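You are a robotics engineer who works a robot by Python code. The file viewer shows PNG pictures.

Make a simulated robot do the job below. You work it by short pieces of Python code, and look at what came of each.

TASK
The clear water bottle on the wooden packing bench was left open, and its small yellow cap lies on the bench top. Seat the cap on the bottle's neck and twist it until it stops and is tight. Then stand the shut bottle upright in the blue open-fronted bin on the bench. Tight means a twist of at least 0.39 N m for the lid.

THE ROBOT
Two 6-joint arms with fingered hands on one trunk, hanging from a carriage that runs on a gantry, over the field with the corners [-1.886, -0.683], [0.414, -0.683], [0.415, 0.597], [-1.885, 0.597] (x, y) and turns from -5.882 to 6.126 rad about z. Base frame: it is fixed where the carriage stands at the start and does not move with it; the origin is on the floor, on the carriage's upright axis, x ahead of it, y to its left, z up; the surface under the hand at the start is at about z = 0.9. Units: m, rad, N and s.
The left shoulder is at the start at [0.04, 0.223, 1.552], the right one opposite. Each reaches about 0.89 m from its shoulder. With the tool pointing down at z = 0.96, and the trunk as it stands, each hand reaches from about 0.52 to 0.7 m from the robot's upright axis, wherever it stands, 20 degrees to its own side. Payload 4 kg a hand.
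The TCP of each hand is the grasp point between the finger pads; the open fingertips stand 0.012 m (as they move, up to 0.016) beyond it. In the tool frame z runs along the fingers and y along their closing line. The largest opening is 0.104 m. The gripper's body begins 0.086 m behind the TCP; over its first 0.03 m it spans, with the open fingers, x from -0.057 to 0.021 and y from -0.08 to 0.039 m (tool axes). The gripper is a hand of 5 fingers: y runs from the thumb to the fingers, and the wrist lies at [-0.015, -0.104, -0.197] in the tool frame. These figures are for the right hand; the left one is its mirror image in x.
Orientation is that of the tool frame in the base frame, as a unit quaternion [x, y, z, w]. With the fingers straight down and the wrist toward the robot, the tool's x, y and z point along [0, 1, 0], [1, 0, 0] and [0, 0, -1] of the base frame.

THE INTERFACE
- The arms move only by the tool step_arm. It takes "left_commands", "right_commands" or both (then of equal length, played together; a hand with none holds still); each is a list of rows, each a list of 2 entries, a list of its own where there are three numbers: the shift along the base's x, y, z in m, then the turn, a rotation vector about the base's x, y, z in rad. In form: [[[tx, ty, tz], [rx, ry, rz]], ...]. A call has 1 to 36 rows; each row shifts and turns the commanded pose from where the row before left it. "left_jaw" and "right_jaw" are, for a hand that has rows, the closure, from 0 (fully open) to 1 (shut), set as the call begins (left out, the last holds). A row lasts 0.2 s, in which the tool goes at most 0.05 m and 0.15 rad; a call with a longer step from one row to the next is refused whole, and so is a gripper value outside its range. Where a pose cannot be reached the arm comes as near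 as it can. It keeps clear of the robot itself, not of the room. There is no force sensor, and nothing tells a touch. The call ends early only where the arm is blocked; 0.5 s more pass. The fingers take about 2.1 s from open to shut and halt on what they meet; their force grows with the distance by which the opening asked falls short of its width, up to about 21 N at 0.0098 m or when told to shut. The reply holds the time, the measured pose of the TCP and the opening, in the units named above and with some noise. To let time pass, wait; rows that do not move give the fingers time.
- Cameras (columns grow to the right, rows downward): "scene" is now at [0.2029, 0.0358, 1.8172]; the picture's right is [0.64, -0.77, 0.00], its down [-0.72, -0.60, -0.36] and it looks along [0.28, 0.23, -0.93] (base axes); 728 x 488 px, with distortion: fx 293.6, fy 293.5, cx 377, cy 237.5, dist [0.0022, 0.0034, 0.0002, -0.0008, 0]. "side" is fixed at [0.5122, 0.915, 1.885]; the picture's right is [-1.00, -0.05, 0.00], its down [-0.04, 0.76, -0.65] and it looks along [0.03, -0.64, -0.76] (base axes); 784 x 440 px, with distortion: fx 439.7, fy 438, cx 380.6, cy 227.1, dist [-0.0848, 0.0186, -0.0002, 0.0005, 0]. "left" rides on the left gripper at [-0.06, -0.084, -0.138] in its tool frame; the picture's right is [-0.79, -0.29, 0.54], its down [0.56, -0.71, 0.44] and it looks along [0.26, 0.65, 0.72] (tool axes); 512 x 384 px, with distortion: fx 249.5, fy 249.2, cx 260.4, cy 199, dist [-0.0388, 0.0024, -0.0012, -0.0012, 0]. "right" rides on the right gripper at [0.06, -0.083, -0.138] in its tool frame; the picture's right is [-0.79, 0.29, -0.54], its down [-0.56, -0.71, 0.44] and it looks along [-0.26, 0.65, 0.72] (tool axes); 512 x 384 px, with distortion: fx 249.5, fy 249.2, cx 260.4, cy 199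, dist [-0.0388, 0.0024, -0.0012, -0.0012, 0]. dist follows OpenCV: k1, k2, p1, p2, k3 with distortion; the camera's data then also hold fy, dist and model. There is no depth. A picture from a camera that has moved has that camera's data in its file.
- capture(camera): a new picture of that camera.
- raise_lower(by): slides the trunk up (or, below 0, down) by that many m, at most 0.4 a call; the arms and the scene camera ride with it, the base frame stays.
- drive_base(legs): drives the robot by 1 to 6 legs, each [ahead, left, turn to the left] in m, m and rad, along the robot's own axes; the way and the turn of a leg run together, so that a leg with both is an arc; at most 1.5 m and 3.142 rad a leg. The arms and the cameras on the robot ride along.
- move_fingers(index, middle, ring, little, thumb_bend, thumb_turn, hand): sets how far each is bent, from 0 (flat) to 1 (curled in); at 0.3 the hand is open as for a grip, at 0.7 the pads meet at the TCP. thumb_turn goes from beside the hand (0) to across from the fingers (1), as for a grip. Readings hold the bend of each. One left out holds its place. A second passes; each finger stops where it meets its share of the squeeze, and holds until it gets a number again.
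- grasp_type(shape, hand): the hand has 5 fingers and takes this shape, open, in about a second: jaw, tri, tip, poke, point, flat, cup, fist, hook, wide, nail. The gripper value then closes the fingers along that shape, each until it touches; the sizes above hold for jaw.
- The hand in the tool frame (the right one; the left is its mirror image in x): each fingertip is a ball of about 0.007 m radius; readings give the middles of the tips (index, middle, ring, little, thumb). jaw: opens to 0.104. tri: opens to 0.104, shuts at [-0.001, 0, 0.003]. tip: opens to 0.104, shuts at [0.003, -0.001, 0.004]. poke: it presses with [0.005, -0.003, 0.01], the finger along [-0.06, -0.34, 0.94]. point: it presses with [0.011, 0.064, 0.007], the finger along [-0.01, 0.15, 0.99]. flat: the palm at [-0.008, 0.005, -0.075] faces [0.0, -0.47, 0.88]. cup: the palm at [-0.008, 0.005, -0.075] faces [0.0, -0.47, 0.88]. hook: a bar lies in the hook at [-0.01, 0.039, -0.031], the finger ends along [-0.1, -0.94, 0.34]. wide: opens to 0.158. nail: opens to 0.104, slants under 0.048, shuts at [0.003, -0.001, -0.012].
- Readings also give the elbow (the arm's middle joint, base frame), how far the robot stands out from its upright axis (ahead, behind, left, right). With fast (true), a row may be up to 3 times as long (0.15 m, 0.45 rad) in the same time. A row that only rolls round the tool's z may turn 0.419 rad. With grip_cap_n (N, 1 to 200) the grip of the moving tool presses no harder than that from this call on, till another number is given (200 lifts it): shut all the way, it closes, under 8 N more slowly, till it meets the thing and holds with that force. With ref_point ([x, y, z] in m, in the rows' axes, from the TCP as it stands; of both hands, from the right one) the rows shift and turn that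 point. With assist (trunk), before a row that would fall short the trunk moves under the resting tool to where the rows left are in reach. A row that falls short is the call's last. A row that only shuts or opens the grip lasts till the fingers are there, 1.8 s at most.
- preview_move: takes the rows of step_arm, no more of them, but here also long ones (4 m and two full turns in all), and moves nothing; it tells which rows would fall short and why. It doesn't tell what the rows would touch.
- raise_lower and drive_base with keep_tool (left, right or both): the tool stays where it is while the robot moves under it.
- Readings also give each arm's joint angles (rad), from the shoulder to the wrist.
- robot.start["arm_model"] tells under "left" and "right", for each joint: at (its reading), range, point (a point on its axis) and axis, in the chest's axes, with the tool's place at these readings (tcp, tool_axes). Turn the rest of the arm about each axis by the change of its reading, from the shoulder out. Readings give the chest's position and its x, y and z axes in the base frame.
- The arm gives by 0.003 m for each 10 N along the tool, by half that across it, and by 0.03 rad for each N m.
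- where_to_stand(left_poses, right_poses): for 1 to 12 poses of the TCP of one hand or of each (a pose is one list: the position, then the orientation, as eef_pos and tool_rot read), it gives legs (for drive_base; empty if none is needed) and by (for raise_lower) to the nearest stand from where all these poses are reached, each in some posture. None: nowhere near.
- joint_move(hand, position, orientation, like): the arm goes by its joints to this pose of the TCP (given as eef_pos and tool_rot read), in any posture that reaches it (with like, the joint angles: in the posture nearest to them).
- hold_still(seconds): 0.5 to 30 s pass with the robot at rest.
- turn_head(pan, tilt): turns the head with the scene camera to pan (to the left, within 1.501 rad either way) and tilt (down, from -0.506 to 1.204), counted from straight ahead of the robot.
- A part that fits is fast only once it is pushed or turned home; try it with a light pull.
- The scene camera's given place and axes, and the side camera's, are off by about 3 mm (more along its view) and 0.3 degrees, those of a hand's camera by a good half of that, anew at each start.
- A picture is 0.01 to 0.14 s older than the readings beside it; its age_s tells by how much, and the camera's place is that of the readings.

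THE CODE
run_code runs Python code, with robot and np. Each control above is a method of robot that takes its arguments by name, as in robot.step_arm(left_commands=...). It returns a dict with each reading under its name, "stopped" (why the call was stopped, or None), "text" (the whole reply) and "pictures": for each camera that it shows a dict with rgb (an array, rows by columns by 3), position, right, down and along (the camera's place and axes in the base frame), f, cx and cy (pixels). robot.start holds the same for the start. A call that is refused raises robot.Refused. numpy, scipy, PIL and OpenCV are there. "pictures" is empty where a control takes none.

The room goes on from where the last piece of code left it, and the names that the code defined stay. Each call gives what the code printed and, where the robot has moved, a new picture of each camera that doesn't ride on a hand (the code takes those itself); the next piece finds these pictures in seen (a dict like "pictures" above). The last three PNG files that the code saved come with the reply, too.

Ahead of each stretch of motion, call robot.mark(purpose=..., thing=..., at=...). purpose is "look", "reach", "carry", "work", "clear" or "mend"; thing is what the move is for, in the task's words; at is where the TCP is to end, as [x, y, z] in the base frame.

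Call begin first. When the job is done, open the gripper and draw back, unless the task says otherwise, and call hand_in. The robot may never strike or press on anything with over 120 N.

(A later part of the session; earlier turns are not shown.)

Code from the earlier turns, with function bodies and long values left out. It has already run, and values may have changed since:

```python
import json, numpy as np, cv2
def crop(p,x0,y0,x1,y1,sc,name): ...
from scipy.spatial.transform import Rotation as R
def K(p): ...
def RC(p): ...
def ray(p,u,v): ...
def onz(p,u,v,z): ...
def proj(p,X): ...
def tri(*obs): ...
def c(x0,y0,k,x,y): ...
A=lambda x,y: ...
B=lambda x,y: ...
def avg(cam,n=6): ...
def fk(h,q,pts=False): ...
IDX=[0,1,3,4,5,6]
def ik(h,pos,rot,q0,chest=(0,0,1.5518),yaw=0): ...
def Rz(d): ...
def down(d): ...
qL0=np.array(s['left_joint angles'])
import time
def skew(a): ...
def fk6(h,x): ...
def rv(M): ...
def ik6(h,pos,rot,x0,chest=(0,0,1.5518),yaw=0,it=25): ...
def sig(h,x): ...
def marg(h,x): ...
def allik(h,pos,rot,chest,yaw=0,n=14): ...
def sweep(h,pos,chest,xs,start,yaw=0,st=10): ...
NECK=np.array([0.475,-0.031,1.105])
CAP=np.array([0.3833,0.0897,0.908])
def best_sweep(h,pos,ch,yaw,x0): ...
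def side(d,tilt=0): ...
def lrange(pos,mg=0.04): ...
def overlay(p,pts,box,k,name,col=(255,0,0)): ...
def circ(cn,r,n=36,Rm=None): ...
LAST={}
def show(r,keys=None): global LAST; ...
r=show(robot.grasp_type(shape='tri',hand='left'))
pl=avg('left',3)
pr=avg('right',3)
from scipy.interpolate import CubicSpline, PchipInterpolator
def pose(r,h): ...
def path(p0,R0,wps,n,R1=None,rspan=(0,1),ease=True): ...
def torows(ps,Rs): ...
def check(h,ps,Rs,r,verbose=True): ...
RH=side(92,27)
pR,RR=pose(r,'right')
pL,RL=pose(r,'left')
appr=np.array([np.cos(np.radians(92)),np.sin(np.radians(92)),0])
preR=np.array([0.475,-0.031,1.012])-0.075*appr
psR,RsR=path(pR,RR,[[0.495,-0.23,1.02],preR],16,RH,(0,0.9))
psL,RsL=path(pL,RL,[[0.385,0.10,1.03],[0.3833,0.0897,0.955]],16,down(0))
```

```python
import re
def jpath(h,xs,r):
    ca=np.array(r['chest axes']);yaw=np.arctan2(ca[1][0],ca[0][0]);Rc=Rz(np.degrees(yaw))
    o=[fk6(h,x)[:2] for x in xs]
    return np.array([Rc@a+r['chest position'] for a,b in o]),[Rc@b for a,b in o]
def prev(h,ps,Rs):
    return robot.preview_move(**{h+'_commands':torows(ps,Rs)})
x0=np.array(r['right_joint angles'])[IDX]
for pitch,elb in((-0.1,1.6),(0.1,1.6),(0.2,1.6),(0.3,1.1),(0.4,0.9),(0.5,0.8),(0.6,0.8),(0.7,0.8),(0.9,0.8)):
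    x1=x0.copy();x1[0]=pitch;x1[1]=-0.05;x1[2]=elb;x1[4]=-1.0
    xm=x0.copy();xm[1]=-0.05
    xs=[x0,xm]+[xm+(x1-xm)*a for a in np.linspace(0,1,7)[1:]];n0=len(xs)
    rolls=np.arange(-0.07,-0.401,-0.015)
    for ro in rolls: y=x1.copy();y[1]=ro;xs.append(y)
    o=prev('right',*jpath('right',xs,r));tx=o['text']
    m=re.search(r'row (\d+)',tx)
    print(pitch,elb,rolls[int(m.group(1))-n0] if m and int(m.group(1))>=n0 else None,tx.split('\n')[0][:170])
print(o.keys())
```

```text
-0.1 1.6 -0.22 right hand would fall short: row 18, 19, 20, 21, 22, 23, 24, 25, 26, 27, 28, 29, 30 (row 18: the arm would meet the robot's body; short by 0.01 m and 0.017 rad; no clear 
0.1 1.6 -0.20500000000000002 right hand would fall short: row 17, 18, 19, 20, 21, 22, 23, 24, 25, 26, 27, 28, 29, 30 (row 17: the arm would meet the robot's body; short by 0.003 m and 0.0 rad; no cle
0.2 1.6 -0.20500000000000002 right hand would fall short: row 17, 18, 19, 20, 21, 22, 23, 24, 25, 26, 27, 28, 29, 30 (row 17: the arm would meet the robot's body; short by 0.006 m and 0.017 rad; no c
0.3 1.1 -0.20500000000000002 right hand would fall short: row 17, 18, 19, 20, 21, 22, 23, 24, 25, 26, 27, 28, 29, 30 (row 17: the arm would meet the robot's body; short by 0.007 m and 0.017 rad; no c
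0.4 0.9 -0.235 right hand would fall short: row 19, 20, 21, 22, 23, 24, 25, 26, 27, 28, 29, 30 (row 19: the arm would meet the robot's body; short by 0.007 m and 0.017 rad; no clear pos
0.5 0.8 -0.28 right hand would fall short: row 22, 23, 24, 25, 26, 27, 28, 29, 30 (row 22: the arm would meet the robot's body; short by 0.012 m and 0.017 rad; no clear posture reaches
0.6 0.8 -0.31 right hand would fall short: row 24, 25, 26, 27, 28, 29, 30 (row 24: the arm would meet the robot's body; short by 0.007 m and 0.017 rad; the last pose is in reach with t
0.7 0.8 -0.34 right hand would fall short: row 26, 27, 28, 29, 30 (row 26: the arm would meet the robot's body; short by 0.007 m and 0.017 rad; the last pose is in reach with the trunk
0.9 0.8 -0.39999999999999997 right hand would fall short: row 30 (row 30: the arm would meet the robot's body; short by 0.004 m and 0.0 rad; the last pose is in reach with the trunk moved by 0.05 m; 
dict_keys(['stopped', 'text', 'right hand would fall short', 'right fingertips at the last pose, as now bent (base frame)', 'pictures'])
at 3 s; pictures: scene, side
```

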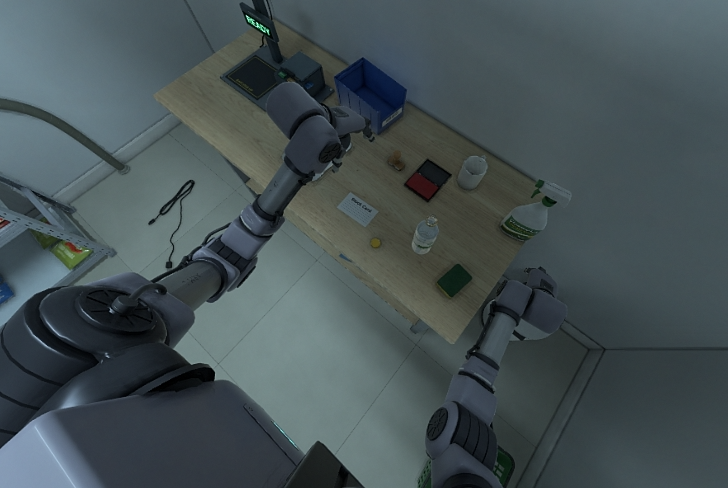

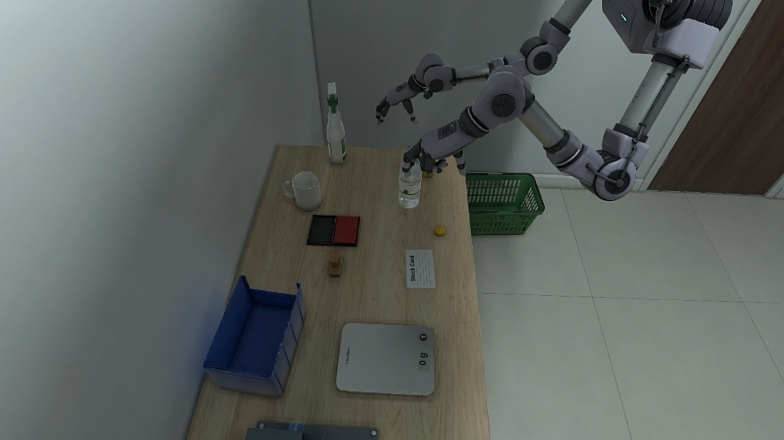

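```python
def rollm(x): return x[1]-np.interp(x[0],[-.1,.1,.32,.4,.5,.6,.7,.9],[-.205,-.195,-.192,-.222,-.262,-.297,-.328,-.39])
def marg2(h,x): return min(marg(h,x),rollm(x)*2)
def lrange(pos,mg=0.03,br=0):
    x,e=ik6('left',pos,down(-80),[[.45,-.06,1.4,.5,-1.7,-1.2],[.45,.1,1.2,-2.4,1.6,1.7]][br],(0,0,0))
    if e>1e-3 or marg2('left',x)<mg: return None
    lim=[]
    for sg in(-1,1):
        y=x;d=-80
        while abs(d)<260:
            y2,e=ik6('left',pos,down(d+sg*5),y,(0,0,0),it=8)
            if e>1e-3 or marg2('left',y2)<mg or y2[2]<0.4 or np.abs(y2-y).max()>.35: break
            y=y2;d+=sg*5
        lim.append(d)
    return lim
def rgrips(pos,dz=0.097):
    out=[]
    for br,x00 in enumerate(([.5,-.2,.8,1.2,-.7,-.5],[.5,-.2,.8,-1.8,.7,2.5])):
      for tl in(0,10,20,30):
        x0=x00
        for d in range(130,49,-10):
            x,e=ik6('right',pos-[0,0,dz],side(d,tl),x0,(0,0,0),it=12)
            if e<1e-4:
                x0=x
                if marg2('right',x)>0.03 and x[2]>0.45: out.append((round(float(sig('right',x)),3),d,tl,x.round(2).tolist()))
    return sorted(out,reverse=True)
res=[];t=time.time()
for rz in(-0.27,-0.33,-0.39,-0.447,-0.5):
  for rx in(0.46,0.505,0.55,0.595,0.64):
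    for ry in(0.04,0.07,0.1,0.133):
        pos=np.array([rx,ry,rz]);l0=lrange(pos);l1=lrange(pos,br=1)
        if not(l0 or l1): continue
        g=rgrips(pos)
        if g: print(pos,l0,l1,g[0],len(g))
print(time.time()-t)
```

```text
[ 0.505  0.04  -0.27 ] None [-80, -50] (0.104, 130, 30, [0.46, -0.2, 1.4, 0.98, -1.64, -0.04]) 23
[ 0.505  0.07  -0.27 ] None [-80, -40] (0.101, 120, 30, [0.38, -0.12, 1.17, -2.1, 1.35, 2.89]) 18
[ 0.505  0.1   -0.27 ] None [-80, -30] (0.098, 120, 30, [0.39, -0.18, 1.15, -2.16, 1.32, 2.89]) 10
[ 0.505  0.133 -0.27 ] None [-80, -25] (0.082, 130, 30, [0.54, -0.23, 0.9, -2.17, 1.38, 2.76]) 6
[ 0.55  0.04 -0.27] None [-95, -45] (0.098, 120, 30, [0.5, -0.19, 1.35, 0.94, -1.47, 0.01]) 25
[ 0.55  0.07 -0.27] None [-90, -40] (0.092, 110, 30, [0.42, -0.13, 1.13, -2.12, 1.18, 2.96]) 18
[ 0.55  0.1  -0.27] None [-90, -30] (0.089, 110, 30, [0.42, -0.18, 1.1, -2.17, 1.14, 2.96]) 15
[ 0.55   0.133 -0.27 ] None [-85, -25] (0.076, 120, 30, [0.57, -0.22, 0.85, -2.15, 1.21, 2.81]) 9
[ 0.595  0.04  -0.27 ] [-85, -70] [-130, -45] (0.093, 110, 30, [0.53, -0.2, 1.28, 0.87, -1.3, 0.08]) 22
[ 0.595  0.07  -0.27 ] [-80, -55] [-110, -40] (0.091, 110, 30, [0.54, -0.26, 1.25, 0.82, -1.27, 0.07]) 18
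[ 0.595  0.1   -0.27 ] None [-105, -30] (0.074, 110, 20, [0.57, -0.26, 1.11, 1.0, -1.19, 0.04]) 14
[ 0.595  0.133 -0.27 ] None [-100, -25] (0.067, 110, 30, [0.61, -0.22, 0.78, -2.13, 1.02, 2.86]) 9
[ 0.64  0.04 -0.27] [-110, -50] [-100, -45] (0.086, 100, 30, [0.57, -0.22, 1.2, 0.79, -1.12, 0.15]) 20
[ 0.64  0.07 -0.27] [-110, -40] [-100, -40] (0.085, 100, 30, [0.59, -0.27, 1.16, 0.74, -1.08, 0.15]) 14
[ 0.64  0.1  -0.27] [-110, -30] [-105, -30] (0.066, 100, 20, [0.61, -0.27, 1.03, 0.95, -0.99, 0.08]) 11
[ 0.64   0.133 -0.27 ] [-115, -15] [-105, -25] (0.055, 100, 30, [0.66, -0.23, 0.68, -2.12, 0.83, 2.9]) 5
[ 0.46  0.04 -0.33] None [-85, -50] (0.102, 120, 30, [0.24, -0.07, 1.2, -2.03, 1.32, 2.77]) 29
[ 0.46  0.07 -0.33] None [-85, -40] (0.1, 120, 30, [0.24, -0.13, 1.18, -2.08, 1.29, 2.77]) 20
[ 0.46  0.1  -0.33] None [-85, -30] (0.089, 130, 30, [0.37, -0.18, 0.98, -2.12, 1.38, 2.66]) 7
[ 0.46   0.133 -0.33 ] None [-90, -25] (0.069, 130, 20, [0.44, -0.21, 0.74, -1.99, 1.34, 2.6]) 3
[ 0.505  0.04  -0.33 ] None [-95, -50] (0.095, 110, 20, [0.25, -0.16, 1.43, 1.08, -1.27, 0.0]) 28
[ 0.505  0.07  -0.33 ] None [-95, -40] (0.091, 110, 30, [0.27, -0.13, 1.14, -2.08, 1.12, 2.83]) 21
[ 0.505  0.1   -0.33 ] None [-95, -30] (0.083, 120, 30, [0.4, -0.17, 0.94, -2.09, 1.21, 2.71]) 11
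[ 0.505  0.133 -0.33 ] None [-95, -25] (0.064, 120, 20, [0.47, -0.21, 0.7, -1.92, 1.17, 2.61]) 4
[ 0.55  0.04 -0.33] None [-110, -45] (0.094, 110, 30, [0.38, -0.2, 1.33, 0.89, -1.26, -0.02]) 24
[ 0.55  0.07 -0.33] [-80, -75] [-105, -40] (0.079, 100, 30, [0.31, -0.15, 1.08, -2.09, 0.94, 2.89]) 16
[ 0.55  0.1  -0.33] None [-105, -30] (0.074, 110, 30, [0.44, -0.17, 0.88, -2.07, 1.04, 2.76]) 12
[ 0.55   0.133 -0.33 ] None [-100, -25] (0.069, 110, 30, [0.46, -0.23, 0.82, -2.1, 0.99, 2.74]) 6
[ 0.595  0.04  -0.33 ] [-115, -75] [-120, -45] (0.073, 110, 30, [0.55, -0.17, 1.07, 0.96, -1.19, -0.09]) 19
[ 0.595  0.07  -0.33 ] [-100, -60] [-125, -40] (0.07, 110, 30, [0.57, -0.22, 1.03, 0.91, -1.15, -0.09]) 14
[ 0.595  0.1   -0.33 ] [-95, -45] [-125, -30] (0.066, 110, 30, [0.59, -0.28, 0.98, 0.87, -1.1, -0.1]) 9
[ 0.595  0.133 -0.33 ] [-90, -30] [-130, -25] (0.057, 100, 30, [0.51, -0.24, 0.74, -2.07, 0.79, 2.77]) 5
[ 0.64  0.04 -0.33] [-105, -55] [-95, -45] (0.064, 100, 30, [0.6, -0.18, 0.97, 0.91, -0.99, -0.03]) 13
[ 0.64  0.07 -0.33] [-105, -45] [-95, -40] (0.061, 100, 30, [0.62, -0.24, 0.93, 0.87, -0.95, -0.03]) 11
[ 0.64  0.1  -0.33] [-105, -30] [-100, -30] (0.055, 100, 30, [0.65, -0.28, 0.86, 0.84, -0.9, -0.04]) 6
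[ 0.64   0.133 -0.33 ] [-105, -15] [-100, -25] (0.04, 90, 30, [0.58, -0.26, 0.6, -2.0, 0.58, 2.76]) 4
[ 0.46  0.04 -0.39] None [-105, -50] (0.089, 110, 20, [0.15, -0.15, 1.38, 1.14, -1.22, -0.15]) 31
[ 0.46  0.07 -0.39] None [-100, -40] (0.086, 110, 30, [0.15, -0.14, 1.09, -2.01, 1.06, 2.66]) 20
[ 0.46  0.1  -0.39] None [-100, -30] (0.079, 120, 30, [0.29, -0.17, 0.9, -2.05, 1.16, 2.56]) 8
[ 0.46   0.133 -0.39 ] None [-100, -25] (0.058, 130, 30, [0.46, -0.21, 0.63, -2.08, 1.21, 2.43]) 1
[ 0.505  0.04  -0.39 ] None [-115, -45] (0.081, 100, 20, [0.18, -0.17, 1.33, 1.11, -1.04, -0.11]) 23
[ 0.505  0.07  -0.39 ] None [-110, -40] (0.074, 110, 30, [0.31, -0.13, 0.88, -1.97, 1.02, 2.6]) 12
[ 0.505  0.1   -0.39 ] [-85, -80] [-110, -30] (0.058, 120, 30, [0.47, -0.16, 0.63, -1.98, 1.1, 2.47]) 6
[ 0.505  0.133 -0.39 ] [-85, -60] [-105, -25] (0.051, 120, 30, [0.5, -0.21, 0.55, -1.99, 1.04, 2.45]) 2
[ 0.55  0.04 -0.39] None [-145, -45] (0.072, 110, 30, [0.43, -0.17, 1.07, 0.99, -1.14, -0.21]) 16
[ 0.55  0.07 -0.39] [-100, -80] [-130, -40] (0.069, 110, 30, [0.44, -0.22, 1.04, 0.95, -1.1, -0.21]) 9
[ 0.55  0.1  -0.39] [-100, -60] [-125, -30] (0.049, 110, 30, [0.51, -0.17, 0.54, -1.9, 0.93, 2.47]) 6
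[ 0.55   0.133 -0.39 ] [-95, -45] [-120, -25] (0.041, 110, 30, [0.55, -0.22, 0.46, -1.89, 0.86, 2.43]) 5
[ 0.595  0.04  -0.39 ] [-120, -70] [-110, -45] (0.063, 100, 30, [0.48, -0.18, 0.99, 0.97, -0.95, -0.15]) 14
[ 0.595  0.07  -0.39 ] [-125, -60] [-115, -40] (0.06, 100, 30, [0.5, -0.23, 0.95, 0.93, -0.91, -0.15]) 9
[ 0.595  0.1   -0.39 ] [-125, -45] [-115, -30] (0.027, 100, 20, [0.62, -0.21, 0.65, 1.27, -0.86, -0.37]) 4
[ 0.64  0.04 -0.39] [-95, -55] [-85, -40] (0.05, 90, 30, [0.55, -0.2, 0.87, 0.94, -0.74, -0.09]) 6
[ 0.64  0.07 -0.39] [-95, -40] [-90, -35] (0.045, 90, 30, [0.58, -0.25, 0.8, 0.92, -0.69, -0.1]) 4
[ 0.64  0.1  -0.39] [-100, -30] [-90, -30] (0.013, 70, 10, [0.53, -0.24, 0.63, 1.92, -0.43, -0.77]) 1
[ 0.46   0.04  -0.447] None [-120, -45] (0.073, 120, 30, [0.3, -0.16, 1.08, 1.04, -1.26, -0.4]) 23
[ 0.46   0.07  -0.447] None [-120, -40] (0.068, 110, 30, [0.22, -0.13, 0.8, -1.87, 0.97, 2.41]) 14
[ 0.46   0.1   -0.447] None [-115, -30] (0.051, 120, 30, [0.39, -0.16, 0.54, -1.91, 1.05, 2.3]) 6
[ 0.46   0.133 -0.447] [-95, -60] [-115, -25] (0.043, 120, 30, [0.42, -0.21, 0.46, -1.91, 0.99, 2.26]) 3
[ 0.505  0.04  -0.447] None [-140, -45] (0.066, 110, 30, [0.34, -0.16, 1.02, 1.06, -1.08, -0.35]) 16
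[ 0.505  0.07  -0.447] None [-135, -40] (0.058, 100, 30, [0.27, -0.16, 0.73, -1.79, 0.8, 2.4]) 9
[ 0.505  0.1   -0.447] [-105, -80] [-130, -30] (0.042, 110, 30, [0.44, -0.18, 0.46, -1.79, 0.88, 2.27]) 5
[ 0.55   0.04  -0.447] None [-125, -45] (0.056, 100, 30, [0.39, -0.17, 0.95, 1.06, -0.9, -0.3]) 9
[ 0.55   0.07  -0.447] [-140, -75] [-130, -35] (0.028, 80, 10, [0.33, -0.17, 0.78, 1.78, -0.66, -0.67]) 3
[ 0.595  0.04  -0.447] [-110, -70] [-100, -40] (0.043, 90, 30, [0.46, -0.19, 0.83, 1.08, -0.69, -0.27]) 5
[ 0.595  0.07  -0.447] [-110, -55] [-100, -35] (0.038, 90, 30, [0.49, -0.23, 0.76, 1.07, -0.64, -0.29]) 2
[ 0.595  0.1   -0.447] [-110, -45] [-105, -30] (0.017, 80, 20, [0.5, -0.24, 0.62, 1.56, -0.5, -0.61]) 1
[ 0.64   0.04  -0.447] [-85, -50] [-80, -40] (0.021, 80, 30, [0.59, -0.2, 0.61, 1.19, -0.47, -0.33]) 2
[ 0.46  0.04 -0.5 ] None [-145, -45] (0.064, 100, 30, [0.15, -0.17, 1.09, 1.11, -0.89, -0.41]) 13
[ 0.46  0.07 -0.5 ] None [-140, -35] (0.05, 100, 30, [0.22, -0.17, 0.59, -1.61, 0.77, 2.14]) 6
[ 0.505  0.04  -0.5  ] None [-145, -45] (0.045, 100, 30, [0.34, -0.15, 0.84, 1.2, -0.85, -0.5]) 6
[ 0.505  0.07  -0.5  ] None [-145, -35] (0.025, 90, 20, [0.35, -0.16, 0.68, 1.57, -0.73, -0.7]) 1
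[ 0.505  0.1   -0.5  ] [-165, -75] [-150, -30] (0.014, 90, 20, [0.41, -0.2, 0.55, 1.65, -0.7, -0.82]) 1
[ 0.55  0.04 -0.5 ] None [-110, -40] (0.03, 90, 30, [0.42, -0.16, 0.71, 1.29, -0.66, -0.52]) 3
[ 0.55  0.07 -0.5 ] [-125, -70] [-115, -35] (0.022, 90, 30, [0.46, -0.2, 0.62, 1.32, -0.61, -0.58]) 2
[ 0.595  0.07  -0.5  ] [-95, -55] [-85, -35] (0.004, 70, 30, [0.5, -0.23, 0.51, 1.75, -0.27, -0.88]) 1
23.728068113327026
at 3 s; pictures: none, as the robot has not moved
```

```python
res=[];t=time.time()
for rz in(-0.15,-0.21,-0.27,-0.33,-0.37):
  for rx in(0.55,0.58,0.61,0.64,0.67,0.7):
    for ry in(0.133,0.16,0.19,0.22):
        pos=np.array([rx,ry,rz]);l0=lrange(pos);l1=lrange(pos,br=1)
        if not(l0 or l1): continue
        g=rgrips(pos)
        g0=[a for a in g if a[3][4]<0];g1=[a for a in g if a[3][4]>0]
        if g: print(pos,l0,l1,g0[:1],g1[:1])
print(time.time()-t)
```

```text
[ 0.64   0.133 -0.15 ] None [-100, -25] [(0.078, 110, 20, [0.77, -0.33, 1.12, 0.88, -1.24, 0.26])] [(0.061, 100, 0, [0.65, -0.25, 0.74, -1.65, 0.92, 2.95])]
[ 0.64  0.16 -0.15] None [-90, -20] [(0.061, 110, 10, [0.79, -0.33, 0.98, 1.07, -1.13, 0.21])] [(0.056, 100, 0, [0.68, -0.3, 0.68, -1.65, 0.88, 2.9])]
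[ 0.64  0.19 -0.15] None [-90, -15] [(0.036, 110, 0, [0.85, -0.33, 0.76, 1.31, -1.03, 0.08])] [(0.049, 110, 20, [0.87, -0.3, 0.56, -2.02, 0.98, 2.97])]
[ 0.64  0.22 -0.15] None [-85, -15] [(0.018, 110, 0, [0.95, -0.36, 0.56, 1.38, -0.97, -0.03])] []
[ 0.67   0.133 -0.15 ] [-100, 10] [-85, -25] [(0.068, 100, 10, [0.74, -0.32, 1.08, 0.98, -1.01, 0.3])] [(0.054, 100, 10, [0.78, -0.23, 0.63, -1.8, 0.9, 2.97])]
[ 0.67  0.16 -0.15] [-80, 40] [-85, -20] [(0.049, 100, 0, [0.77, -0.32, 0.92, 1.23, -0.91, 0.17])] [(0.047, 100, 10, [0.81, -0.27, 0.56, -1.79, 0.85, 2.92])]
[ 0.67  0.19 -0.15] None [-85, -15] [(0.033, 110, 20, [1.01, -0.37, 0.65, 0.97, -1.02, 0.11])] [(0.039, 100, 10, [0.86, -0.32, 0.46, -1.75, 0.79, 2.86])]
[ 0.7    0.133 -0.15 ] [-80, 30] None [(0.069, 100, 30, [0.9, -0.37, 0.93, 0.63, -1.05, 0.32])] [(0.041, 90, 0, [0.79, -0.28, 0.5, -1.46, 0.71, 2.74])]
[ 0.7   0.16 -0.15] [-80, 75] None [(0.051, 100, 20, [0.92, -0.36, 0.81, 0.84, -0.94, 0.26])] [(0.042, 90, 10, [0.8, -0.3, 0.57, -1.79, 0.66, 2.93])]
[ 0.7   0.19 -0.15] [-80, 80] None [(0.018, 100, 10, [1.03, -0.35, 0.54, 1.18, -0.81, 0.05])] [(0.034, 90, 10, [0.85, -0.35, 0.46, -1.72, 0.59, 2.84])]
[ 0.58   0.133 -0.21 ] None [-80, -25] [(0.064, 130, 30, [0.81, -0.33, 0.95, 0.89, -1.47, -0.05])] [(0.076, 120, 30, [0.69, -0.22, 0.84, -2.16, 1.25, 2.92])]
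[ 0.58  0.16 -0.21] None [-80, -20] [(0.057, 120, 10, [0.71, -0.31, 0.94, 1.15, -1.28, 0.05])] [(0.07, 120, 30, [0.71, -0.26, 0.79, -2.19, 1.21, 2.91])]
[ 0.58  0.19 -0.21] None [-80, -20] [(0.022, 120, 0, [0.83, -0.31, 0.6, 1.4, -1.19, -0.11])] [(0.063, 120, 30, [0.74, -0.31, 0.71, -2.21, 1.15, 2.9])]
[ 0.61   0.133 -0.21 ] None [-90, -25] [(0.07, 120, 30, [0.78, -0.34, 1.0, 0.83, -1.33, 0.04])] [(0.067, 100, 10, [0.54, -0.25, 0.86, -1.84, 0.92, 2.94])]
[ 0.61  0.16 -0.21] None [-90, -20] [(0.046, 120, 20, [0.84, -0.32, 0.8, 1.03, -1.24, -0.01])] [(0.06, 110, 20, [0.7, -0.26, 0.69, -2.0, 1.02, 2.91])]
[ 0.61  0.19 -0.21] None [-85, -20] [(0.034, 110, 0, [0.76, -0.33, 0.74, 1.36, -1.03, -0.05])] [(0.053, 110, 20, [0.73, -0.3, 0.61, -2.0, 0.96, 2.87])]
[ 0.61  0.22 -0.21] None [-85, -20] [(0.014, 110, 0, [0.87, -0.36, 0.52, 1.44, -0.97, -0.18])] []
[ 0.64   0.133 -0.21 ] None [-105, -25] [(0.06, 110, 20, [0.77, -0.3, 0.94, 0.97, -1.14, 0.1])] [(0.057, 110, 30, [0.8, -0.21, 0.65, -2.13, 1.04, 2.92])]
[ 0.64  0.16 -0.21] None [-105, -20] [(0.053, 110, 20, [0.8, -0.34, 0.86, 0.95, -1.09, 0.08])] [(0.05, 110, 30, [0.83, -0.25, 0.57, -2.14, 0.98, 2.9])]
[ 0.64  0.19 -0.21] None [-105, -15] [(0.014, 110, 10, [0.95, -0.32, 0.5, 1.28, -0.98, -0.13])] [(0.039, 110, 30, [0.88, -0.3, 0.46, -2.12, 0.91, 2.86])]
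[ 0.67   0.133 -0.21 ] [-95, 10] [-90, -25] [(0.047, 100, 10, [0.76, -0.28, 0.86, 1.14, -0.93, 0.08])] [(0.048, 90, 10, [0.65, -0.27, 0.65, -1.72, 0.69, 2.83])]
[ 0.67  0.16 -0.21] [-95, 40] [-90, -20] [(0.039, 100, 10, [0.81, -0.32, 0.77, 1.15, -0.88, 0.05])] []
[ 0.67  0.19 -0.21] [-95, 95] [-85, -15] [(0.025, 100, 10, [0.88, -0.35, 0.62, 1.2, -0.81, -0.03])] [(0.038, 100, 30, [0.87, -0.31, 0.47, -2.17, 0.74, 2.97])]
[ 0.7    0.133 -0.21 ] [-80, 30] None [(0.048, 100, 30, [0.91, -0.34, 0.75, 0.73, -0.92, 0.17])] [(0.04, 90, 20, [0.79, -0.25, 0.53, -1.9, 0.66, 2.9])]
[ 0.55   0.133 -0.27 ] None [-85, -25] [(0.058, 120, 10, [0.6, -0.26, 0.96, 1.21, -1.3, -0.06])] [(0.076, 120, 30, [0.57, -0.22, 0.85, -2.15, 1.21, 2.81])]
[ 0.55  0.16 -0.27] None [-85, -20] [(0.034, 130, 20, [0.8, -0.32, 0.69, 1.08, -1.34, -0.21])] [(0.07, 120, 30, [0.59, -0.26, 0.8, -2.17, 1.16, 2.8])]
[ 0.55  0.19 -0.27] None [-85, -20] [(0.011, 130, 20, [0.91, -0.35, 0.46, 1.12, -1.25, -0.3])] [(0.048, 120, 20, [0.67, -0.29, 0.52, -1.95, 1.09, 2.67])]
[ 0.58   0.133 -0.27 ] None [-95, -25] [(0.053, 120, 20, [0.7, -0.28, 0.88, 1.06, -1.26, -0.09])] [(0.074, 110, 30, [0.55, -0.23, 0.88, -2.17, 1.05, 2.9])]
[ 0.58  0.16 -0.27] None [-95, -20] [(0.046, 120, 20, [0.74, -0.32, 0.8, 1.04, -1.21, -0.12])] [(0.058, 110, 20, [0.6, -0.26, 0.67, -1.94, 0.99, 2.76])]
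[ 0.58  0.19 -0.27] None [-90, -20] [(0.018, 110, 0, [0.74, -0.31, 0.57, 1.48, -1.03, -0.27])] []
[ 0.61   0.133 -0.27 ] [-80, -25] [-110, -25] [(0.059, 110, 20, [0.66, -0.3, 0.94, 1.0, -1.11, -0.01])] [(0.06, 100, 20, [0.55, -0.24, 0.76, -1.93, 0.86, 2.84])]
[ 0.61  0.16 -0.27] None [-105, -20] [(0.032, 120, 30, [0.88, -0.34, 0.63, 0.92, -1.13, -0.17])] [(0.051, 110, 30, [0.71, -0.26, 0.59, -2.1, 0.94, 2.79])]
[ 0.61  0.19 -0.27] None [-100, -15] [] [(0.041, 110, 30, [0.76, -0.3, 0.48, -2.09, 0.87, 2.75])]
[ 0.64   0.133 -0.27 ] [-115, -15] [-105, -25] [(0.05, 110, 30, [0.79, -0.32, 0.79, 0.85, -1.06, -0.04])] [(0.055, 100, 30, [0.66, -0.23, 0.68, -2.12, 0.83, 2.9])]
[ 0.64  0.16 -0.27] [-95, 0] [-105, -20] [(0.039, 110, 30, [0.84, -0.35, 0.69, 0.85, -0.99, -0.06])] [(0.048, 100, 30, [0.7, -0.27, 0.61, -2.13, 0.77, 2.88])]
[ 0.64  0.19 -0.27] [-90, 25] [-100, -15] [(0.014, 100, 10, [0.83, -0.33, 0.52, 1.34, -0.79, -0.24])] [(0.039, 100, 30, [0.75, -0.32, 0.49, -2.1, 0.7, 2.83])]
[ 0.67   0.133 -0.27 ] [-95, 0] [-85, -25] [(0.04, 90, 10, [0.67, -0.3, 0.82, 1.19, -0.72, -0.03])] [(0.038, 90, 20, [0.69, -0.26, 0.51, -1.77, 0.63, 2.71])]
[ 0.67  0.16 -0.27] [-95, 20] [-85, -20] [(0.012, 100, 20, [0.92, -0.31, 0.47, 1.15, -0.78, -0.16])] [(0.04, 90, 30, [0.7, -0.29, 0.58, -2.16, 0.59, 2.96])]
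[ 0.7    0.133 -0.27 ] [-80, 35] None [(0.03, 90, 20, [0.82, -0.31, 0.64, 1.01, -0.66, 0.02])] []
[ 0.55   0.133 -0.33 ] None [-100, -25] [(0.045, 120, 20, [0.64, -0.27, 0.79, 1.1, -1.21, -0.24])] [(0.069, 110, 30, [0.46, -0.23, 0.82, -2.1, 0.99, 2.74])]
[ 0.55  0.16 -0.33] None [-100, -20] [(0.035, 120, 20, [0.69, -0.31, 0.7, 1.1, -1.15, -0.27])] [(0.044, 120, 30, [0.65, -0.25, 0.48, -2.04, 1.03, 2.56])]
[ 0.58   0.133 -0.33 ] [-85, -35] [-110, -25] [(0.039, 120, 30, [0.74, -0.3, 0.71, 0.95, -1.15, -0.26])] [(0.053, 110, 30, [0.59, -0.22, 0.61, -2.02, 0.93, 2.65])]
[ 0.58  0.16 -0.33] [-85, -25] [-110, -20] [(0.025, 120, 30, [0.8, -0.33, 0.57, 0.96, -1.07, -0.3])] [(0.046, 110, 30, [0.62, -0.26, 0.53, -2.02, 0.88, 2.62])]
[ 0.61   0.133 -0.33 ] [-100, -25] [-115, -25] [(0.045, 110, 30, [0.7, -0.31, 0.76, 0.9, -1.0, -0.16])] [(0.049, 100, 30, [0.58, -0.24, 0.62, -2.01, 0.76, 2.72])]
[ 0.61  0.16 -0.33] [-95, -15] [-115, -20] [] [(0.042, 100, 30, [0.61, -0.28, 0.54, -2.0, 0.71, 2.68])]
[ 0.64   0.133 -0.33 ] [-105, -15] [-100, -25] [(0.024, 90, 10, [0.65, -0.26, 0.66, 1.42, -0.7, -0.3])] [(0.04, 90, 30, [0.58, -0.26, 0.6, -2.0, 0.58, 2.76])]
[ 0.67   0.133 -0.33 ] [-90, -5] [-80, -25] [(0.014, 90, 20, [0.79, -0.29, 0.51, 1.23, -0.62, -0.25])] []
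[ 0.55   0.133 -0.37 ] [-90, -45] [-110, -25] [] [(0.053, 110, 30, [0.51, -0.22, 0.61, -1.98, 0.91, 2.56])]
[ 0.58   0.133 -0.37 ] [-100, -35] [-135, -25] [(0.015, 100, 10, [0.64, -0.23, 0.54, 1.5, -0.88, -0.47])] [(0.048, 100, 30, [0.49, -0.24, 0.61, -1.95, 0.74, 2.6])]
[ 0.61   0.133 -0.37 ] [-120, -25] [-110, -25] [(0.016, 90, 10, [0.62, -0.25, 0.57, 1.57, -0.71, -0.5])] []
[ 0.64   0.133 -0.37 ] [-100, -15] [-90, -25] [(0.012, 90, 20, [0.72, -0.28, 0.5, 1.33, -0.61, -0.39])] []
37.23262548446655
at 3 s; pictures: none, as the robot has not moved
```

```python
def lscan(pos):
    out={};x0=np.array([.8,-.15,1.3,.1,-1.5,-.4])
    for ds in(range(-20,-131,-5),range(-15,151,5)):
        x=x0
        for d in ds:
            x2,e=ik6('left',pos,down(d),x,(0,0,0),it=12)
            if e>1e-4 or marg('left',x2)<.02 or x2[2]<.4 or rollm(x2)<0.005: break
            x=x2;out[d]=x
    return out
for rz in(-0.17,-0.19,-0.21,-0.23):
  for rx in(0.665,0.675,0.685,0.695):
    for ry in(0.16,0.17,0.18,0.19):
        pos=np.array([rx,ry,rz]);o=lscan(pos)
        if not o or max(o)-min(o)<140: continue
        g=[]
        for tl in(0,5,10,15,20,25):
            for d in(90,95,100,105):
                x,e=ik6('right',pos-[0,0,.097],side(d,tl),[.85,-.33,.7,1.15,-.85,0],(0,0,0),it=12)
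                if e<1e-4 and rollm(x)>0.015 and x[1]>-.38: g.append((round(float(sig('right',x)),3),d,tl,x.round(2).tolist(),round(float(rollm(x)),3)))
        if g: print(pos,min(o),max(o),'rollm %.3f j6 %.2f'%(min(rollm(x) for x in o.values()),min(x[4] for x in o.values())),max(g))
```

```text
[ 0.665  0.17  -0.17 ] -85 90 rollm 0.024 j6 -1.99 (0.052, 105, 15, [0.84, -0.36, 0.86, 0.97, -1.0, 0.17], 0.016)
[ 0.665  0.18  -0.17 ] -80 90 rollm 0.041 j6 -1.99 (0.04, 105, 10, [0.87, -0.35, 0.77, 1.11, -0.96, 0.11], 0.035)
[ 0.665  0.19  -0.17 ] -80 90 rollm 0.059 j6 -1.99 (0.036, 105, 10, [0.89, -0.36, 0.72, 1.12, -0.94, 0.09], 0.03)
[ 0.675  0.16  -0.17 ] -95 90 rollm 0.018 j6 -1.94 (0.053, 100, 10, [0.79, -0.34, 0.9, 1.04, -0.93, 0.2], 0.016)
[ 0.675  0.17  -0.17 ] -95 90 rollm 0.035 j6 -1.94 (0.049, 105, 20, [0.89, -0.36, 0.81, 0.9, -1.0, 0.17], 0.025)
[ 0.675  0.18  -0.17 ] -95 90 rollm 0.051 j6 -1.95 (0.038, 100, 5, [0.84, -0.34, 0.77, 1.19, -0.86, 0.1], 0.026)
[ 0.675  0.19  -0.17 ] -90 95 rollm 0.069 j6 -1.96 (0.034, 100, 5, [0.86, -0.36, 0.73, 1.21, -0.84, 0.07], 0.022)
[ 0.685  0.16  -0.17 ] -90 85 rollm 0.029 j6 -1.88 (0.052, 100, 15, [0.84, -0.35, 0.86, 0.95, -0.92, 0.21], 0.023)
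[ 0.685  0.17  -0.17 ] -90 85 rollm 0.045 j6 -1.89 (0.044, 105, 25, [0.96, -0.37, 0.73, 0.82, -0.98, 0.17], 0.018)
[ 0.685  0.18  -0.17 ] -85 85 rollm 0.061 j6 -1.89 (0.036, 100, 10, [0.89, -0.35, 0.73, 1.1, -0.86, 0.11], 0.036)
[ 0.685  0.19  -0.17 ] -85 90 rollm 0.078 j6 -1.90 (0.031, 100, 10, [0.91, -0.36, 0.67, 1.12, -0.83, 0.09], 0.028)
[ 0.695  0.16  -0.17 ] -85 80 rollm 0.039 j6 -1.83 (0.048, 100, 20, [0.9, -0.36, 0.8, 0.86, -0.92, 0.21], 0.033)
[ 0.695  0.17  -0.17 ] -80 80 rollm 0.055 j6 -1.83 (0.045, 100, 20, [0.92, -0.37, 0.76, 0.87, -0.89, 0.2], 0.02)
[ 0.695  0.18  -0.17 ] -80 80 rollm 0.071 j6 -1.83 (0.032, 100, 15, [0.95, -0.36, 0.66, 1.02, -0.84, 0.12], 0.032)
[ 0.695  0.19  -0.17 ] -80 85 rollm 0.087 j6 -1.84 (0.027, 95, 5, [0.89, -0.36, 0.66, 1.22, -0.73, 0.05], 0.027)
[ 0.665  0.16  -0.19 ] -100 45 rollm 0.010 j6 -1.97 (0.054, 105, 20, [0.83, -0.35, 0.87, 0.9, -1.01, 0.16], 0.016)
[ 0.665  0.17  -0.19 ] -100 95 rollm 0.023 j6 -1.98 (0.043, 105, 15, [0.86, -0.34, 0.78, 1.03, -0.97, 0.1], 0.036)
[ 0.665  0.18  -0.19 ] -100 95 rollm 0.041 j6 -1.98 (0.039, 105, 15, [0.88, -0.35, 0.74, 1.04, -0.95, 0.08], 0.029)
[ 0.665  0.19  -0.19 ] -100 95 rollm 0.058 j6 -1.98 (0.034, 105, 15, [0.9, -0.37, 0.69, 1.05, -0.92, 0.06], 0.024)
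[ 0.675  0.16  -0.19 ] -95 90 rollm 0.017 j6 -1.92 (0.051, 105, 25, [0.88, -0.36, 0.81, 0.82, -1.0, 0.16], 0.022)
[ 0.675  0.17  -0.19 ] -95 90 rollm 0.034 j6 -1.92 (0.041, 100, 10, [0.83, -0.34, 0.78, 1.11, -0.88, 0.1], 0.028)
[ 0.675  0.18  -0.19 ] -95 90 rollm 0.051 j6 -1.92 (0.037, 100, 10, [0.85, -0.35, 0.74, 1.11, -0.85, 0.08], 0.022)
[ 0.675  0.19  -0.19 ] -95 95 rollm 0.068 j6 -1.93 (0.033, 100, 10, [0.87, -0.36, 0.69, 1.13, -0.83, 0.06], 0.018)
[ 0.685  0.16  -0.19 ] -90 85 rollm 0.029 j6 -1.86 (0.051, 100, 20, [0.85, -0.36, 0.82, 0.87, -0.91, 0.19], 0.015)
[ 0.685  0.17  -0.19 ] -90 85 rollm 0.045 j6 -1.86 (0.039, 100, 15, [0.88, -0.35, 0.73, 1.01, -0.87, 0.12], 0.036)
[ 0.685  0.18  -0.19 ] -90 85 rollm 0.061 j6 -1.87 (0.034, 100, 15, [0.9, -0.36, 0.69, 1.03, -0.84, 0.1], 0.031)
[ 0.685  0.19  -0.19 ] -85 90 rollm 0.078 j6 -1.88 (0.029, 100, 15, [0.93, -0.37, 0.63, 1.04, -0.81, 0.07], 0.02)
[ 0.695  0.16  -0.19 ] -85 80 rollm 0.039 j6 -1.80 (0.047, 100, 25, [0.91, -0.37, 0.75, 0.79, -0.9, 0.19], 0.021)
[ 0.695  0.17  -0.19 ] -85 80 rollm 0.055 j6 -1.81 (0.036, 95, 10, [0.85, -0.35, 0.73, 1.1, -0.77, 0.1], 0.029)
[ 0.695  0.18  -0.19 ] -80 80 rollm 0.071 j6 -1.81 (0.031, 95, 10, [0.88, -0.36, 0.68, 1.12, -0.74, 0.08], 0.026)
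[ 0.695  0.19  -0.19 ] -80 85 rollm 0.087 j6 -1.82 (0.025, 95, 10, [0.91, -0.37, 0.62, 1.15, -0.72, 0.04], 0.023)
[ 0.665  0.16  -0.21 ] -100 45 rollm 0.010 j6 -1.95 (0.045, 105, 20, [0.85, -0.34, 0.78, 0.95, -0.98, 0.09], 0.035)
[ 0.665  0.17  -0.21 ] -100 95 rollm 0.024 j6 -1.95 (0.041, 105, 20, [0.87, -0.35, 0.74, 0.95, -0.95, 0.07], 0.027)
[ 0.665  0.18  -0.21 ] -100 100 rollm 0.041 j6 -1.96 (0.037, 105, 20, [0.89, -0.36, 0.7, 0.96, -0.93, 0.06], 0.022)
[ 0.665  0.19  -0.21 ] -100 100 rollm 0.059 j6 -1.97 (0.016, 105, 15, [0.96, -0.34, 0.51, 1.16, -0.87, -0.07], 0.045)
[ 0.675  0.16  -0.21 ] -95 90 rollm 0.018 j6 -1.89 (0.043, 100, 15, [0.82, -0.33, 0.79, 1.02, -0.88, 0.09], 0.03)
[ 0.675  0.17  -0.21 ] -95 90 rollm 0.035 j6 -1.89 (0.04, 100, 15, [0.84, -0.35, 0.75, 1.03, -0.86, 0.08], 0.023)
[ 0.675  0.18  -0.21 ] -95 90 rollm 0.051 j6 -1.90 (0.035, 100, 15, [0.86, -0.36, 0.7, 1.04, -0.84, 0.06], 0.017)
[ 0.675  0.19  -0.21 ] -95 95 rollm 0.068 j6 -1.91 (0.013, 100, 10, [0.95, -0.34, 0.5, 1.28, -0.79, -0.11], 0.052)
[ 0.685  0.16  -0.21 ] -90 85 rollm 0.029 j6 -1.83 (0.041, 100, 20, [0.87, -0.35, 0.73, 0.93, -0.87, 0.11], 0.036)
[ 0.685  0.17  -0.21 ] -90 85 rollm 0.045 j6 -1.84 (0.036, 100, 20, [0.89, -0.36, 0.69, 0.94, -0.85, 0.09], 0.03)
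[ 0.685  0.18  -0.21 ] -90 85 rollm 0.061 j6 -1.84 (0.031, 100, 20, [0.92, -0.37, 0.63, 0.95, -0.82, 0.08], 0.021)
[ 0.685  0.19  -0.21 ] -85 90 rollm 0.078 j6 -1.85 (0.025, 95, 10, [0.87, -0.37, 0.63, 1.17, -0.72, -0.0], 0.015)
[ 0.695  0.16  -0.21 ] -85 80 rollm 0.040 j6 -1.78 (0.038, 95, 15, [0.85, -0.34, 0.73, 1.01, -0.78, 0.11], 0.031)
[ 0.695  0.17  -0.21 ] -80 80 rollm 0.055 j6 -1.78 (0.034, 95, 15, [0.87, -0.35, 0.68, 1.02, -0.75, 0.09], 0.026)
[ 0.695  0.18  -0.21 ] -80 80 rollm 0.071 j6 -1.78 (0.028, 95, 15, [0.9, -0.37, 0.63, 1.04, -0.72, 0.06], 0.024)
[ 0.695  0.19  -0.21 ] -80 85 rollm 0.087 j6 -1.79 (0.021, 95, 15, [0.93, -0.37, 0.56, 1.08, -0.69, 0.02], 0.016)
[ 0.665  0.17  -0.23 ] -100 95 rollm 0.022 j6 -1.92 (0.039, 105, 25, [0.88, -0.36, 0.7, 0.88, -0.93, 0.05], 0.019)
[ 0.665  0.18  -0.23 ] -100 100 rollm 0.040 j6 -1.93 (0.021, 100, 10, [0.87, -0.33, 0.58, 1.26, -0.81, -0.1], 0.053)
[ 0.665  0.19  -0.23 ] -100 100 rollm 0.059 j6 -1.94 (0.011, 100, 10, [0.92, -0.33, 0.48, 1.31, -0.79, -0.17], 0.057)
[ 0.675  0.16  -0.23 ] -95 90 rollm 0.019 j6 -1.86 (0.042, 100, 20, [0.83, -0.35, 0.74, 0.94, -0.87, 0.07], 0.023)
[ 0.675  0.17  -0.23 ] -95 90 rollm 0.036 j6 -1.87 (0.037, 100, 20, [0.85, -0.36, 0.7, 0.95, -0.84, 0.06], 0.017)
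[ 0.675  0.18  -0.23 ] -95 90 rollm 0.053 j6 -1.87 (0.018, 90, 0, [0.79, -0.33, 0.6, 1.53, -0.67, -0.24], 0.032)
[ 0.675  0.19  -0.23 ] -90 95 rollm 0.070 j6 -1.88 (0.008, 90, 0, [0.85, -0.33, 0.48, 1.62, -0.66, -0.34], 0.047)
[ 0.685  0.16  -0.23 ] -90 85 rollm 0.030 j6 -1.80 (0.038, 100, 25, [0.89, -0.36, 0.68, 0.85, -0.85, 0.09], 0.029)
[ 0.685  0.17  -0.23 ] -90 85 rollm 0.046 j6 -1.81 (0.033, 100, 25, [0.91, -0.37, 0.63, 0.86, -0.82, 0.07], 0.021)
[ 0.685  0.18  -0.23 ] -85 85 rollm 0.063 j6 -1.81 (0.02, 90, 5, [0.82, -0.34, 0.61, 1.37, -0.64, -0.14], 0.024)
[ 0.685  0.19  -0.23 ] -85 90 rollm 0.079 j6 -1.82 (0.021, 95, 15, [0.89, -0.37, 0.57, 1.1, -0.69, -0.02], 0.016)
[ 0.695  0.16  -0.23 ] -80 80 rollm 0.041 j6 -1.75 (0.035, 95, 20, [0.86, -0.35, 0.68, 0.93, -0.75, 0.09], 0.026)
[ 0.695  0.17  -0.23 ] -80 80 rollm 0.056 j6 -1.75 (0.03, 95, 20, [0.89, -0.36, 0.63, 0.95, -0.73, 0.07], 0.023)
[ 0.695  0.18  -0.23 ] -80 80 rollm 0.072 j6 -1.75 (0.023, 95, 20, [0.92, -0.37, 0.56, 0.98, -0.69, 0.04], 0.017)
[ 0.695  0.19  -0.23 ] -80 85 rollm 0.088 j6 -1.76 (0.011, 90, 10, [0.91, -0.36, 0.48, 1.31, -0.59, -0.15], 0.032)
at 3 s; pictures: none, as the robot has not moved
```

```python
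x=np.array(r['right_joint angles'])[IDX]
for z in np.linspace(-0.571,-0.314,6):
    x,e=ik6('right',[0.598,-0.171,z],down(0),x,(0,0,0));print(round(z,3),x.round(2),round(e,4),round(rollm(x),3))
def check(h,ps,Rs,r,verbose=True):
    x=np.array(r[h+'_joint angles'])[IDX];ca=np.array(r['chest axes']);yaw=np.arctan2(ca[1][0],ca[0][0])
    rows=torows(ps,Rs);print(h,'max step',round(max(np.linalg.norm(a) for a,b in rows),4),round(max(np.linalg.norm(b) for a,b in rows),3))
    for p,Rm in zip(ps,Rs):
        x,e=ik6(h,p,Rm,x,r['chest position'],yaw)
        if verbose or e>1e-3: print('  ',p,x.round(2),round(e,4),round(sig(h,x),3),round(rollm(x),3))
    return x
fake={'chest position':[-0.198,-0.196,1.295],'chest axes':np.eye(3),'right_joint angles':np.insert(x,2,0),'left_joint angles':qL0}
RH=side(103,18);appr=np.array([np.cos(np.radians(103)),np.sin(np.radians(103)),0])
preR=np.array([0.475,-0.031,1.008])-0.075*appr
psR,RsR=path(np.array([0.4,-0.367,0.981]),down(0),[[0.48,-0.24,1.015],preR,preR+0.08*appr],16,RH,(0,0.7))
check('right',psR,RsR,fake)
psL,RsL=path(np.array([0.307,0.165,0.984]),down(0),[CAP+[0,0,.04],CAP,CAP+[0,0,.2],NECK+[0,0,.04]],16,down(88),(0.5,1))
check('left',psL,RsL,fake)
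```

```text
-0.571 [ 0.36 -0.19  1.06 -0.26 -0.79  0.13] 0.0 0.016
-0.52 [ 0.34 -0.21  1.26 -0.25 -0.96  0.08] 0.0 -0.014
-0.468 [ 0.35 -0.24  1.41 -0.25 -1.12  0.04] 0.0 -0.034
-0.417 [ 0.38 -0.26  1.53 -0.26 -1.27  0.01] 0.0 -0.044
-0.365 [ 0.44 -0.28  1.62 -0.28 -1.41 -0.01] 0.0 -0.044
-0.314 [ 0.51 -0.3   1.69 -0.3  -1.55 -0.03] 0.0 -0.033
right max step 0.0291 0.142
   [ 0.4   -0.367  0.981] [ 0.51 -0.3   1.69 -0.3  -1.55 -0.03] 0.0 0.121 -0.033
   [ 0.4101 -0.3568  0.9859] [ 0.55 -0.28  1.66 -0.22 -1.56  0.01] 0.0 0.122 -0.001
   [ 0.4226 -0.3435  0.9918] [ 0.59 -0.25  1.62 -0.12 -1.57  0.06] 0.0 0.125 0.037
   [ 0.4365 -0.3272  0.9983] [ 0.63 -0.23  1.57 -0.   -1.57  0.12] 0.0 0.128 0.077
   [ 0.4506 -0.3081  1.0046] [ 0.67 -0.2   1.51  0.12 -1.55  0.18] 0.0 0.13 0.115
   [ 0.4637 -0.2866  1.01  ] [ 0.71 -0.18  1.44  0.25 -1.51  0.23] 0.0 0.127 0.147
   [ 0.4741 -0.263   1.0138] [ 0.73 -0.17  1.37  0.39 -1.45  0.27] 0.0 0.118 0.172
   [ 0.4804 -0.2377  1.015 ] [ 0.75 -0.16  1.31  0.53 -1.39  0.29] 0.0 0.108 0.185
   [ 0.4843 -0.2104  1.0141] [ 0.76 -0.16  1.23  0.66 -1.31  0.3 ] 0.0 0.097 0.19
   [ 0.4877 -0.1816  1.0121] [ 0.77 -0.16  1.14  0.81 -1.23  0.27] 0.0 0.083 0.191
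   [ 0.4901 -0.1527  1.01  ] [ 0.8  -0.17  1.01  0.96 -1.14  0.21] 0.0 0.067 0.193
   [ 0.4915 -0.1249  1.0084] [ 0.84 -0.19  0.89  1.06 -1.08  0.14] 0.0 0.053 0.183
   [ 0.4918 -0.0994  1.008 ] [ 0.86 -0.23  0.83  1.04 -1.04  0.13] 0.0 0.049 0.149
   [ 0.4889 -0.0765  1.008 ] [ 0.87 -0.27  0.81  1.02 -1.01  0.12] 0.0 0.047 0.113
   [ 0.4839 -0.0563  1.008 ] [ 0.87 -0.3   0.8   0.99 -0.98  0.13] 0.0 0.047 0.075
   [ 0.4785 -0.0393  1.008 ] [ 0.86 -0.34  0.81  0.96 -0.96  0.14] 0.0 0.047 0.041
   [ 0.4739 -0.0261  1.008 ] [ 0.85 -0.36  0.81  0.93 -0.95  0.15] 0.0 0.048 0.014
left max step 0.0545 0.239
   [0.307 0.165 0.984] [ 0.23  0.44  2.09  0.4  -1.63  0.21] 0.0 0.075 0.629
   [0.3279 0.1444 0.9827] [ 0.3   0.3   2.02  0.28 -1.66  0.13] 0.0 0.085 0.493
   [0.3509 0.1217 0.9777] [ 0.37  0.18  1.93  0.17 -1.65  0.06] 0.0 0.097 0.391
   [0.3711 0.1017 0.9679] [ 0.41  0.09  1.84  0.09 -1.61  0.03] 0.0 0.108 0.32
   [0.3826 0.0904 0.953 ] [ 0.42  0.05  1.78  0.05 -1.55  0.01] 0.0 0.115 0.281
   [0.3833 0.0897 0.9182] [ 0.38  0.05  1.72  0.04 -1.45  0.01] 0.0 0.12 0.259
   [0.3833 0.0897 0.9144] [ 0.37  0.05  1.72  0.04 -1.44  0.01] 0.0 0.12 0.257
   [0.3833 0.0897 0.9486] [ 0.41  0.05  1.77  0.05 -1.54  0.01] 0.0 0.116 0.276
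   [0.3833 0.0897 1.0007] [ 0.5   0.05  1.83  0.05 -1.68  0.01] 0.0 0.108 0.313
   [0.3833 0.0897 1.0553] [ 0.61 -0.03  1.83 -0.18 -1.81  0.15] 0.0 0.107 0.268
   [0.3833 0.0897 1.0964] [ 0.71 -0.1   1.78 -0.4  -1.88  0.27] 0.0 0.114 0.23
   [0.385  0.0874 1.1144] [ 0.77 -0.16  1.7  -0.59 -1.91  0.42] 0.0 0.124 0.194
   [0.3976 0.0709 1.1264] [ 0.85 -0.22  1.55 -0.75 -1.92  0.61] 0.0 0.134 0.152
   [0.4173 0.0449 1.1355] [ 0.94 -0.28  1.34 -0.86 -1.93  0.84] 0.0 0.123 0.114
   [0.4391 0.0163 1.1414] [ 1.05 -0.31  1.1  -0.89 -1.96  1.1 ] 0.0 0.103 0.077
   [ 0.4591 -0.01    1.1443] [ 1.17 -0.33  0.83 -0.85 -1.98  1.36] 0.0 0.079 0.056
   [ 0.475 -0.031  1.145] [ 1.32 -0.34  0.53 -0.77 -1.97  1.61] 0.0 0.049 0.045
at 3 s; pictures: none, as the robot has not moved
```

```python
pR,RR=pose(r,'right');pL,RL=pose(r,'left')
stage=np.array([0.515,-0.21,1.015])
psR,RsR=path(pR,RR,[[0.523,-0.315,1.0],stage],14,RH,(0,1))
psR2,_=path(pR,RR,[stage],14,ease=True)
u=(np.arange(15)/14)**1.7; psR=pR+np.outer(u,stage-pR); psR[:,2]=pR[2]+(stage[2]-pR[2])*np.minimum(1,np.arange(15)/8)
psL,RsL=path(pL,RL,[[0.388,0.098,1.235]],14,down(0))
xr=check('right',psR,RsR,r);xl=check('left',psL,RsL,r,False)
print(robot.preview_move(left_commands=torows(psL,RsL),right_commands=torows(psR,RsR))['text'])
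c0=np.array(r['chest position']);c1=c0+[0,0,-0.257];c2=np.array([-0.198,-0.196,1.295])
for ch in list(np.linspace(c0,c1,6))+list(np.linspace(c1,c2,4)):
    xr,e=ik6('right',stage,RH,xr,ch);print(ch,xr.round(2),round(e,4),round(sig('right',xr),3),round(rollm(xr),3))
```

```text
right max step 0.0149 0.114
   [ 0.5243 -0.3354  0.9813] [ 0.36 -0.19  1.06 -0.27 -0.79  0.14] 0.0 0.087 0.016
   [ 0.5242 -0.334   0.9855] [ 0.36 -0.17  1.1  -0.17 -0.82  0.1 ] 0.0 0.093 0.031
   [ 0.524  -0.3308  0.9897] [ 0.36 -0.15  1.13 -0.06 -0.85  0.06] 0.0 0.101 0.053
   [ 0.5236 -0.3263  0.9939] [ 0.36 -0.13  1.15  0.08 -0.89  0.02] 0.0 0.107 0.08
   [ 0.5232 -0.3205  0.9981] [ 0.37 -0.1   1.17  0.22 -0.92 -0.01] 0.0 0.106 0.113
   [ 0.5227 -0.3136  1.0024] [ 0.38 -0.06  1.17  0.37 -0.95 -0.04] 0.0 0.101 0.15
   [ 0.5221 -0.3057  1.0066] [ 0.39 -0.03  1.15  0.53 -0.97 -0.07] 0.0 0.093 0.188
   [ 0.5214 -0.2968  1.0108] [ 0.41  0.    1.12  0.69 -0.99 -0.11] 0.0 0.084 0.227
   [ 0.5207 -0.287   1.015 ] [ 0.44  0.03  1.06  0.85 -1.   -0.16] 0.0 0.074 0.263
   [ 0.5199 -0.2762  1.015 ] [ 0.48  0.05  0.96  1.01 -1.   -0.23] 0.0 0.061 0.3
   [ 0.5191 -0.2646  1.015 ] [ 0.53  0.06  0.82  1.17 -1.01 -0.33] 0.0 0.045 0.336
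   [ 0.5181 -0.2522  1.015 ] [ 0.63  0.07  0.59  1.34 -1.03 -0.48] 0.0 0.022 0.377
   [ 0.5171 -0.2389  1.015 ] [ 0.69  0.07  0.44  1.46 -1.05 -0.58] 0.0122 0.006 0.395
   [ 0.5161 -0.2248  1.015 ] [ 0.89  0.07  0.03  1.63 -1.08 -0.84] 0.0169 0.034 0.457
   [ 0.515 -0.21   1.015] [ 0.62  0.04  0.53  1.53 -1.08 -0.54] 0.0315 0.015 0.348
left max step 0.0096 0.0
right hand would fall short: row 12, 13, 14 (row 12: the arm is stretched; short by 0.009 m and 0.052 rad; the last pose is in reach with the trunk moved by -0.15 m; with assist the robot looks for a place from which the rows are in reach)
left fingertips at the last pose, as now bent (base frame): [[0.447, 0.087, 1.231], [0.448, 0.108, 1.23], [0.381, 0.125, 1.284], [0.379, 0.141, 1.291], [0.33, 0.099, 1.232]]
right fingertips at the last pose, as now bent (base frame): [[0.57, -0.191, 1.024], [0.572, -0.196, 1.004], [0.575, -0.206, 0.985], [0.576, -0.231, 0.968], [0.457, -0.222, 1.014]]
[-0.0737 -0.1645  1.5524] [ 0.86  0.05  0.03  1.66 -1.1  -0.83] 0.0248 0.034 0.433
[-0.0737 -0.1645  1.501 ] [ 0.91  0.05  0.05  1.61 -1.12 -0.75] 0.0 0.032 0.445
[-0.0737 -0.1645  1.4496] [ 1.2   0.07  0.03  1.66 -1.2  -0.93] 0.2008 0.034 0.46
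[-0.0737 -0.1645  1.3982] [ 1.36  0.08  0.03  1.63 -1.27 -0.92] 0.2653 0.034 0.467
[-0.0737 -0.1645  1.3468] [ 1.49  0.08  0.03  1.57 -1.32 -0.86] 0.3038 0.034 0.469
[-0.0737 -0.1645  1.2954] [ 1.62  0.08  0.03  1.51 -1.37 -0.77] 0.331 0.034 0.468
[-0.0737 -0.1645  1.2954] [ 1.62  0.08  0.03  1.51 -1.37 -0.77] 0.331 0.034 0.468
[-0.1151 -0.175   1.2953] [ 1.58  0.05  0.03  1.54 -1.27 -0.73] 0.2895 0.034 0.442
[-0.1566 -0.1855  1.2951] [ 1.51  0.02  0.03  1.54 -1.16 -0.64] 0.2243 0.034 0.415
[-0.198 -0.196  1.295] [ 1.29 -0.01  0.03  1.42 -1.08 -0.36] 0.0068 0.033 0.378
at 3 s; pictures: scene, side
```

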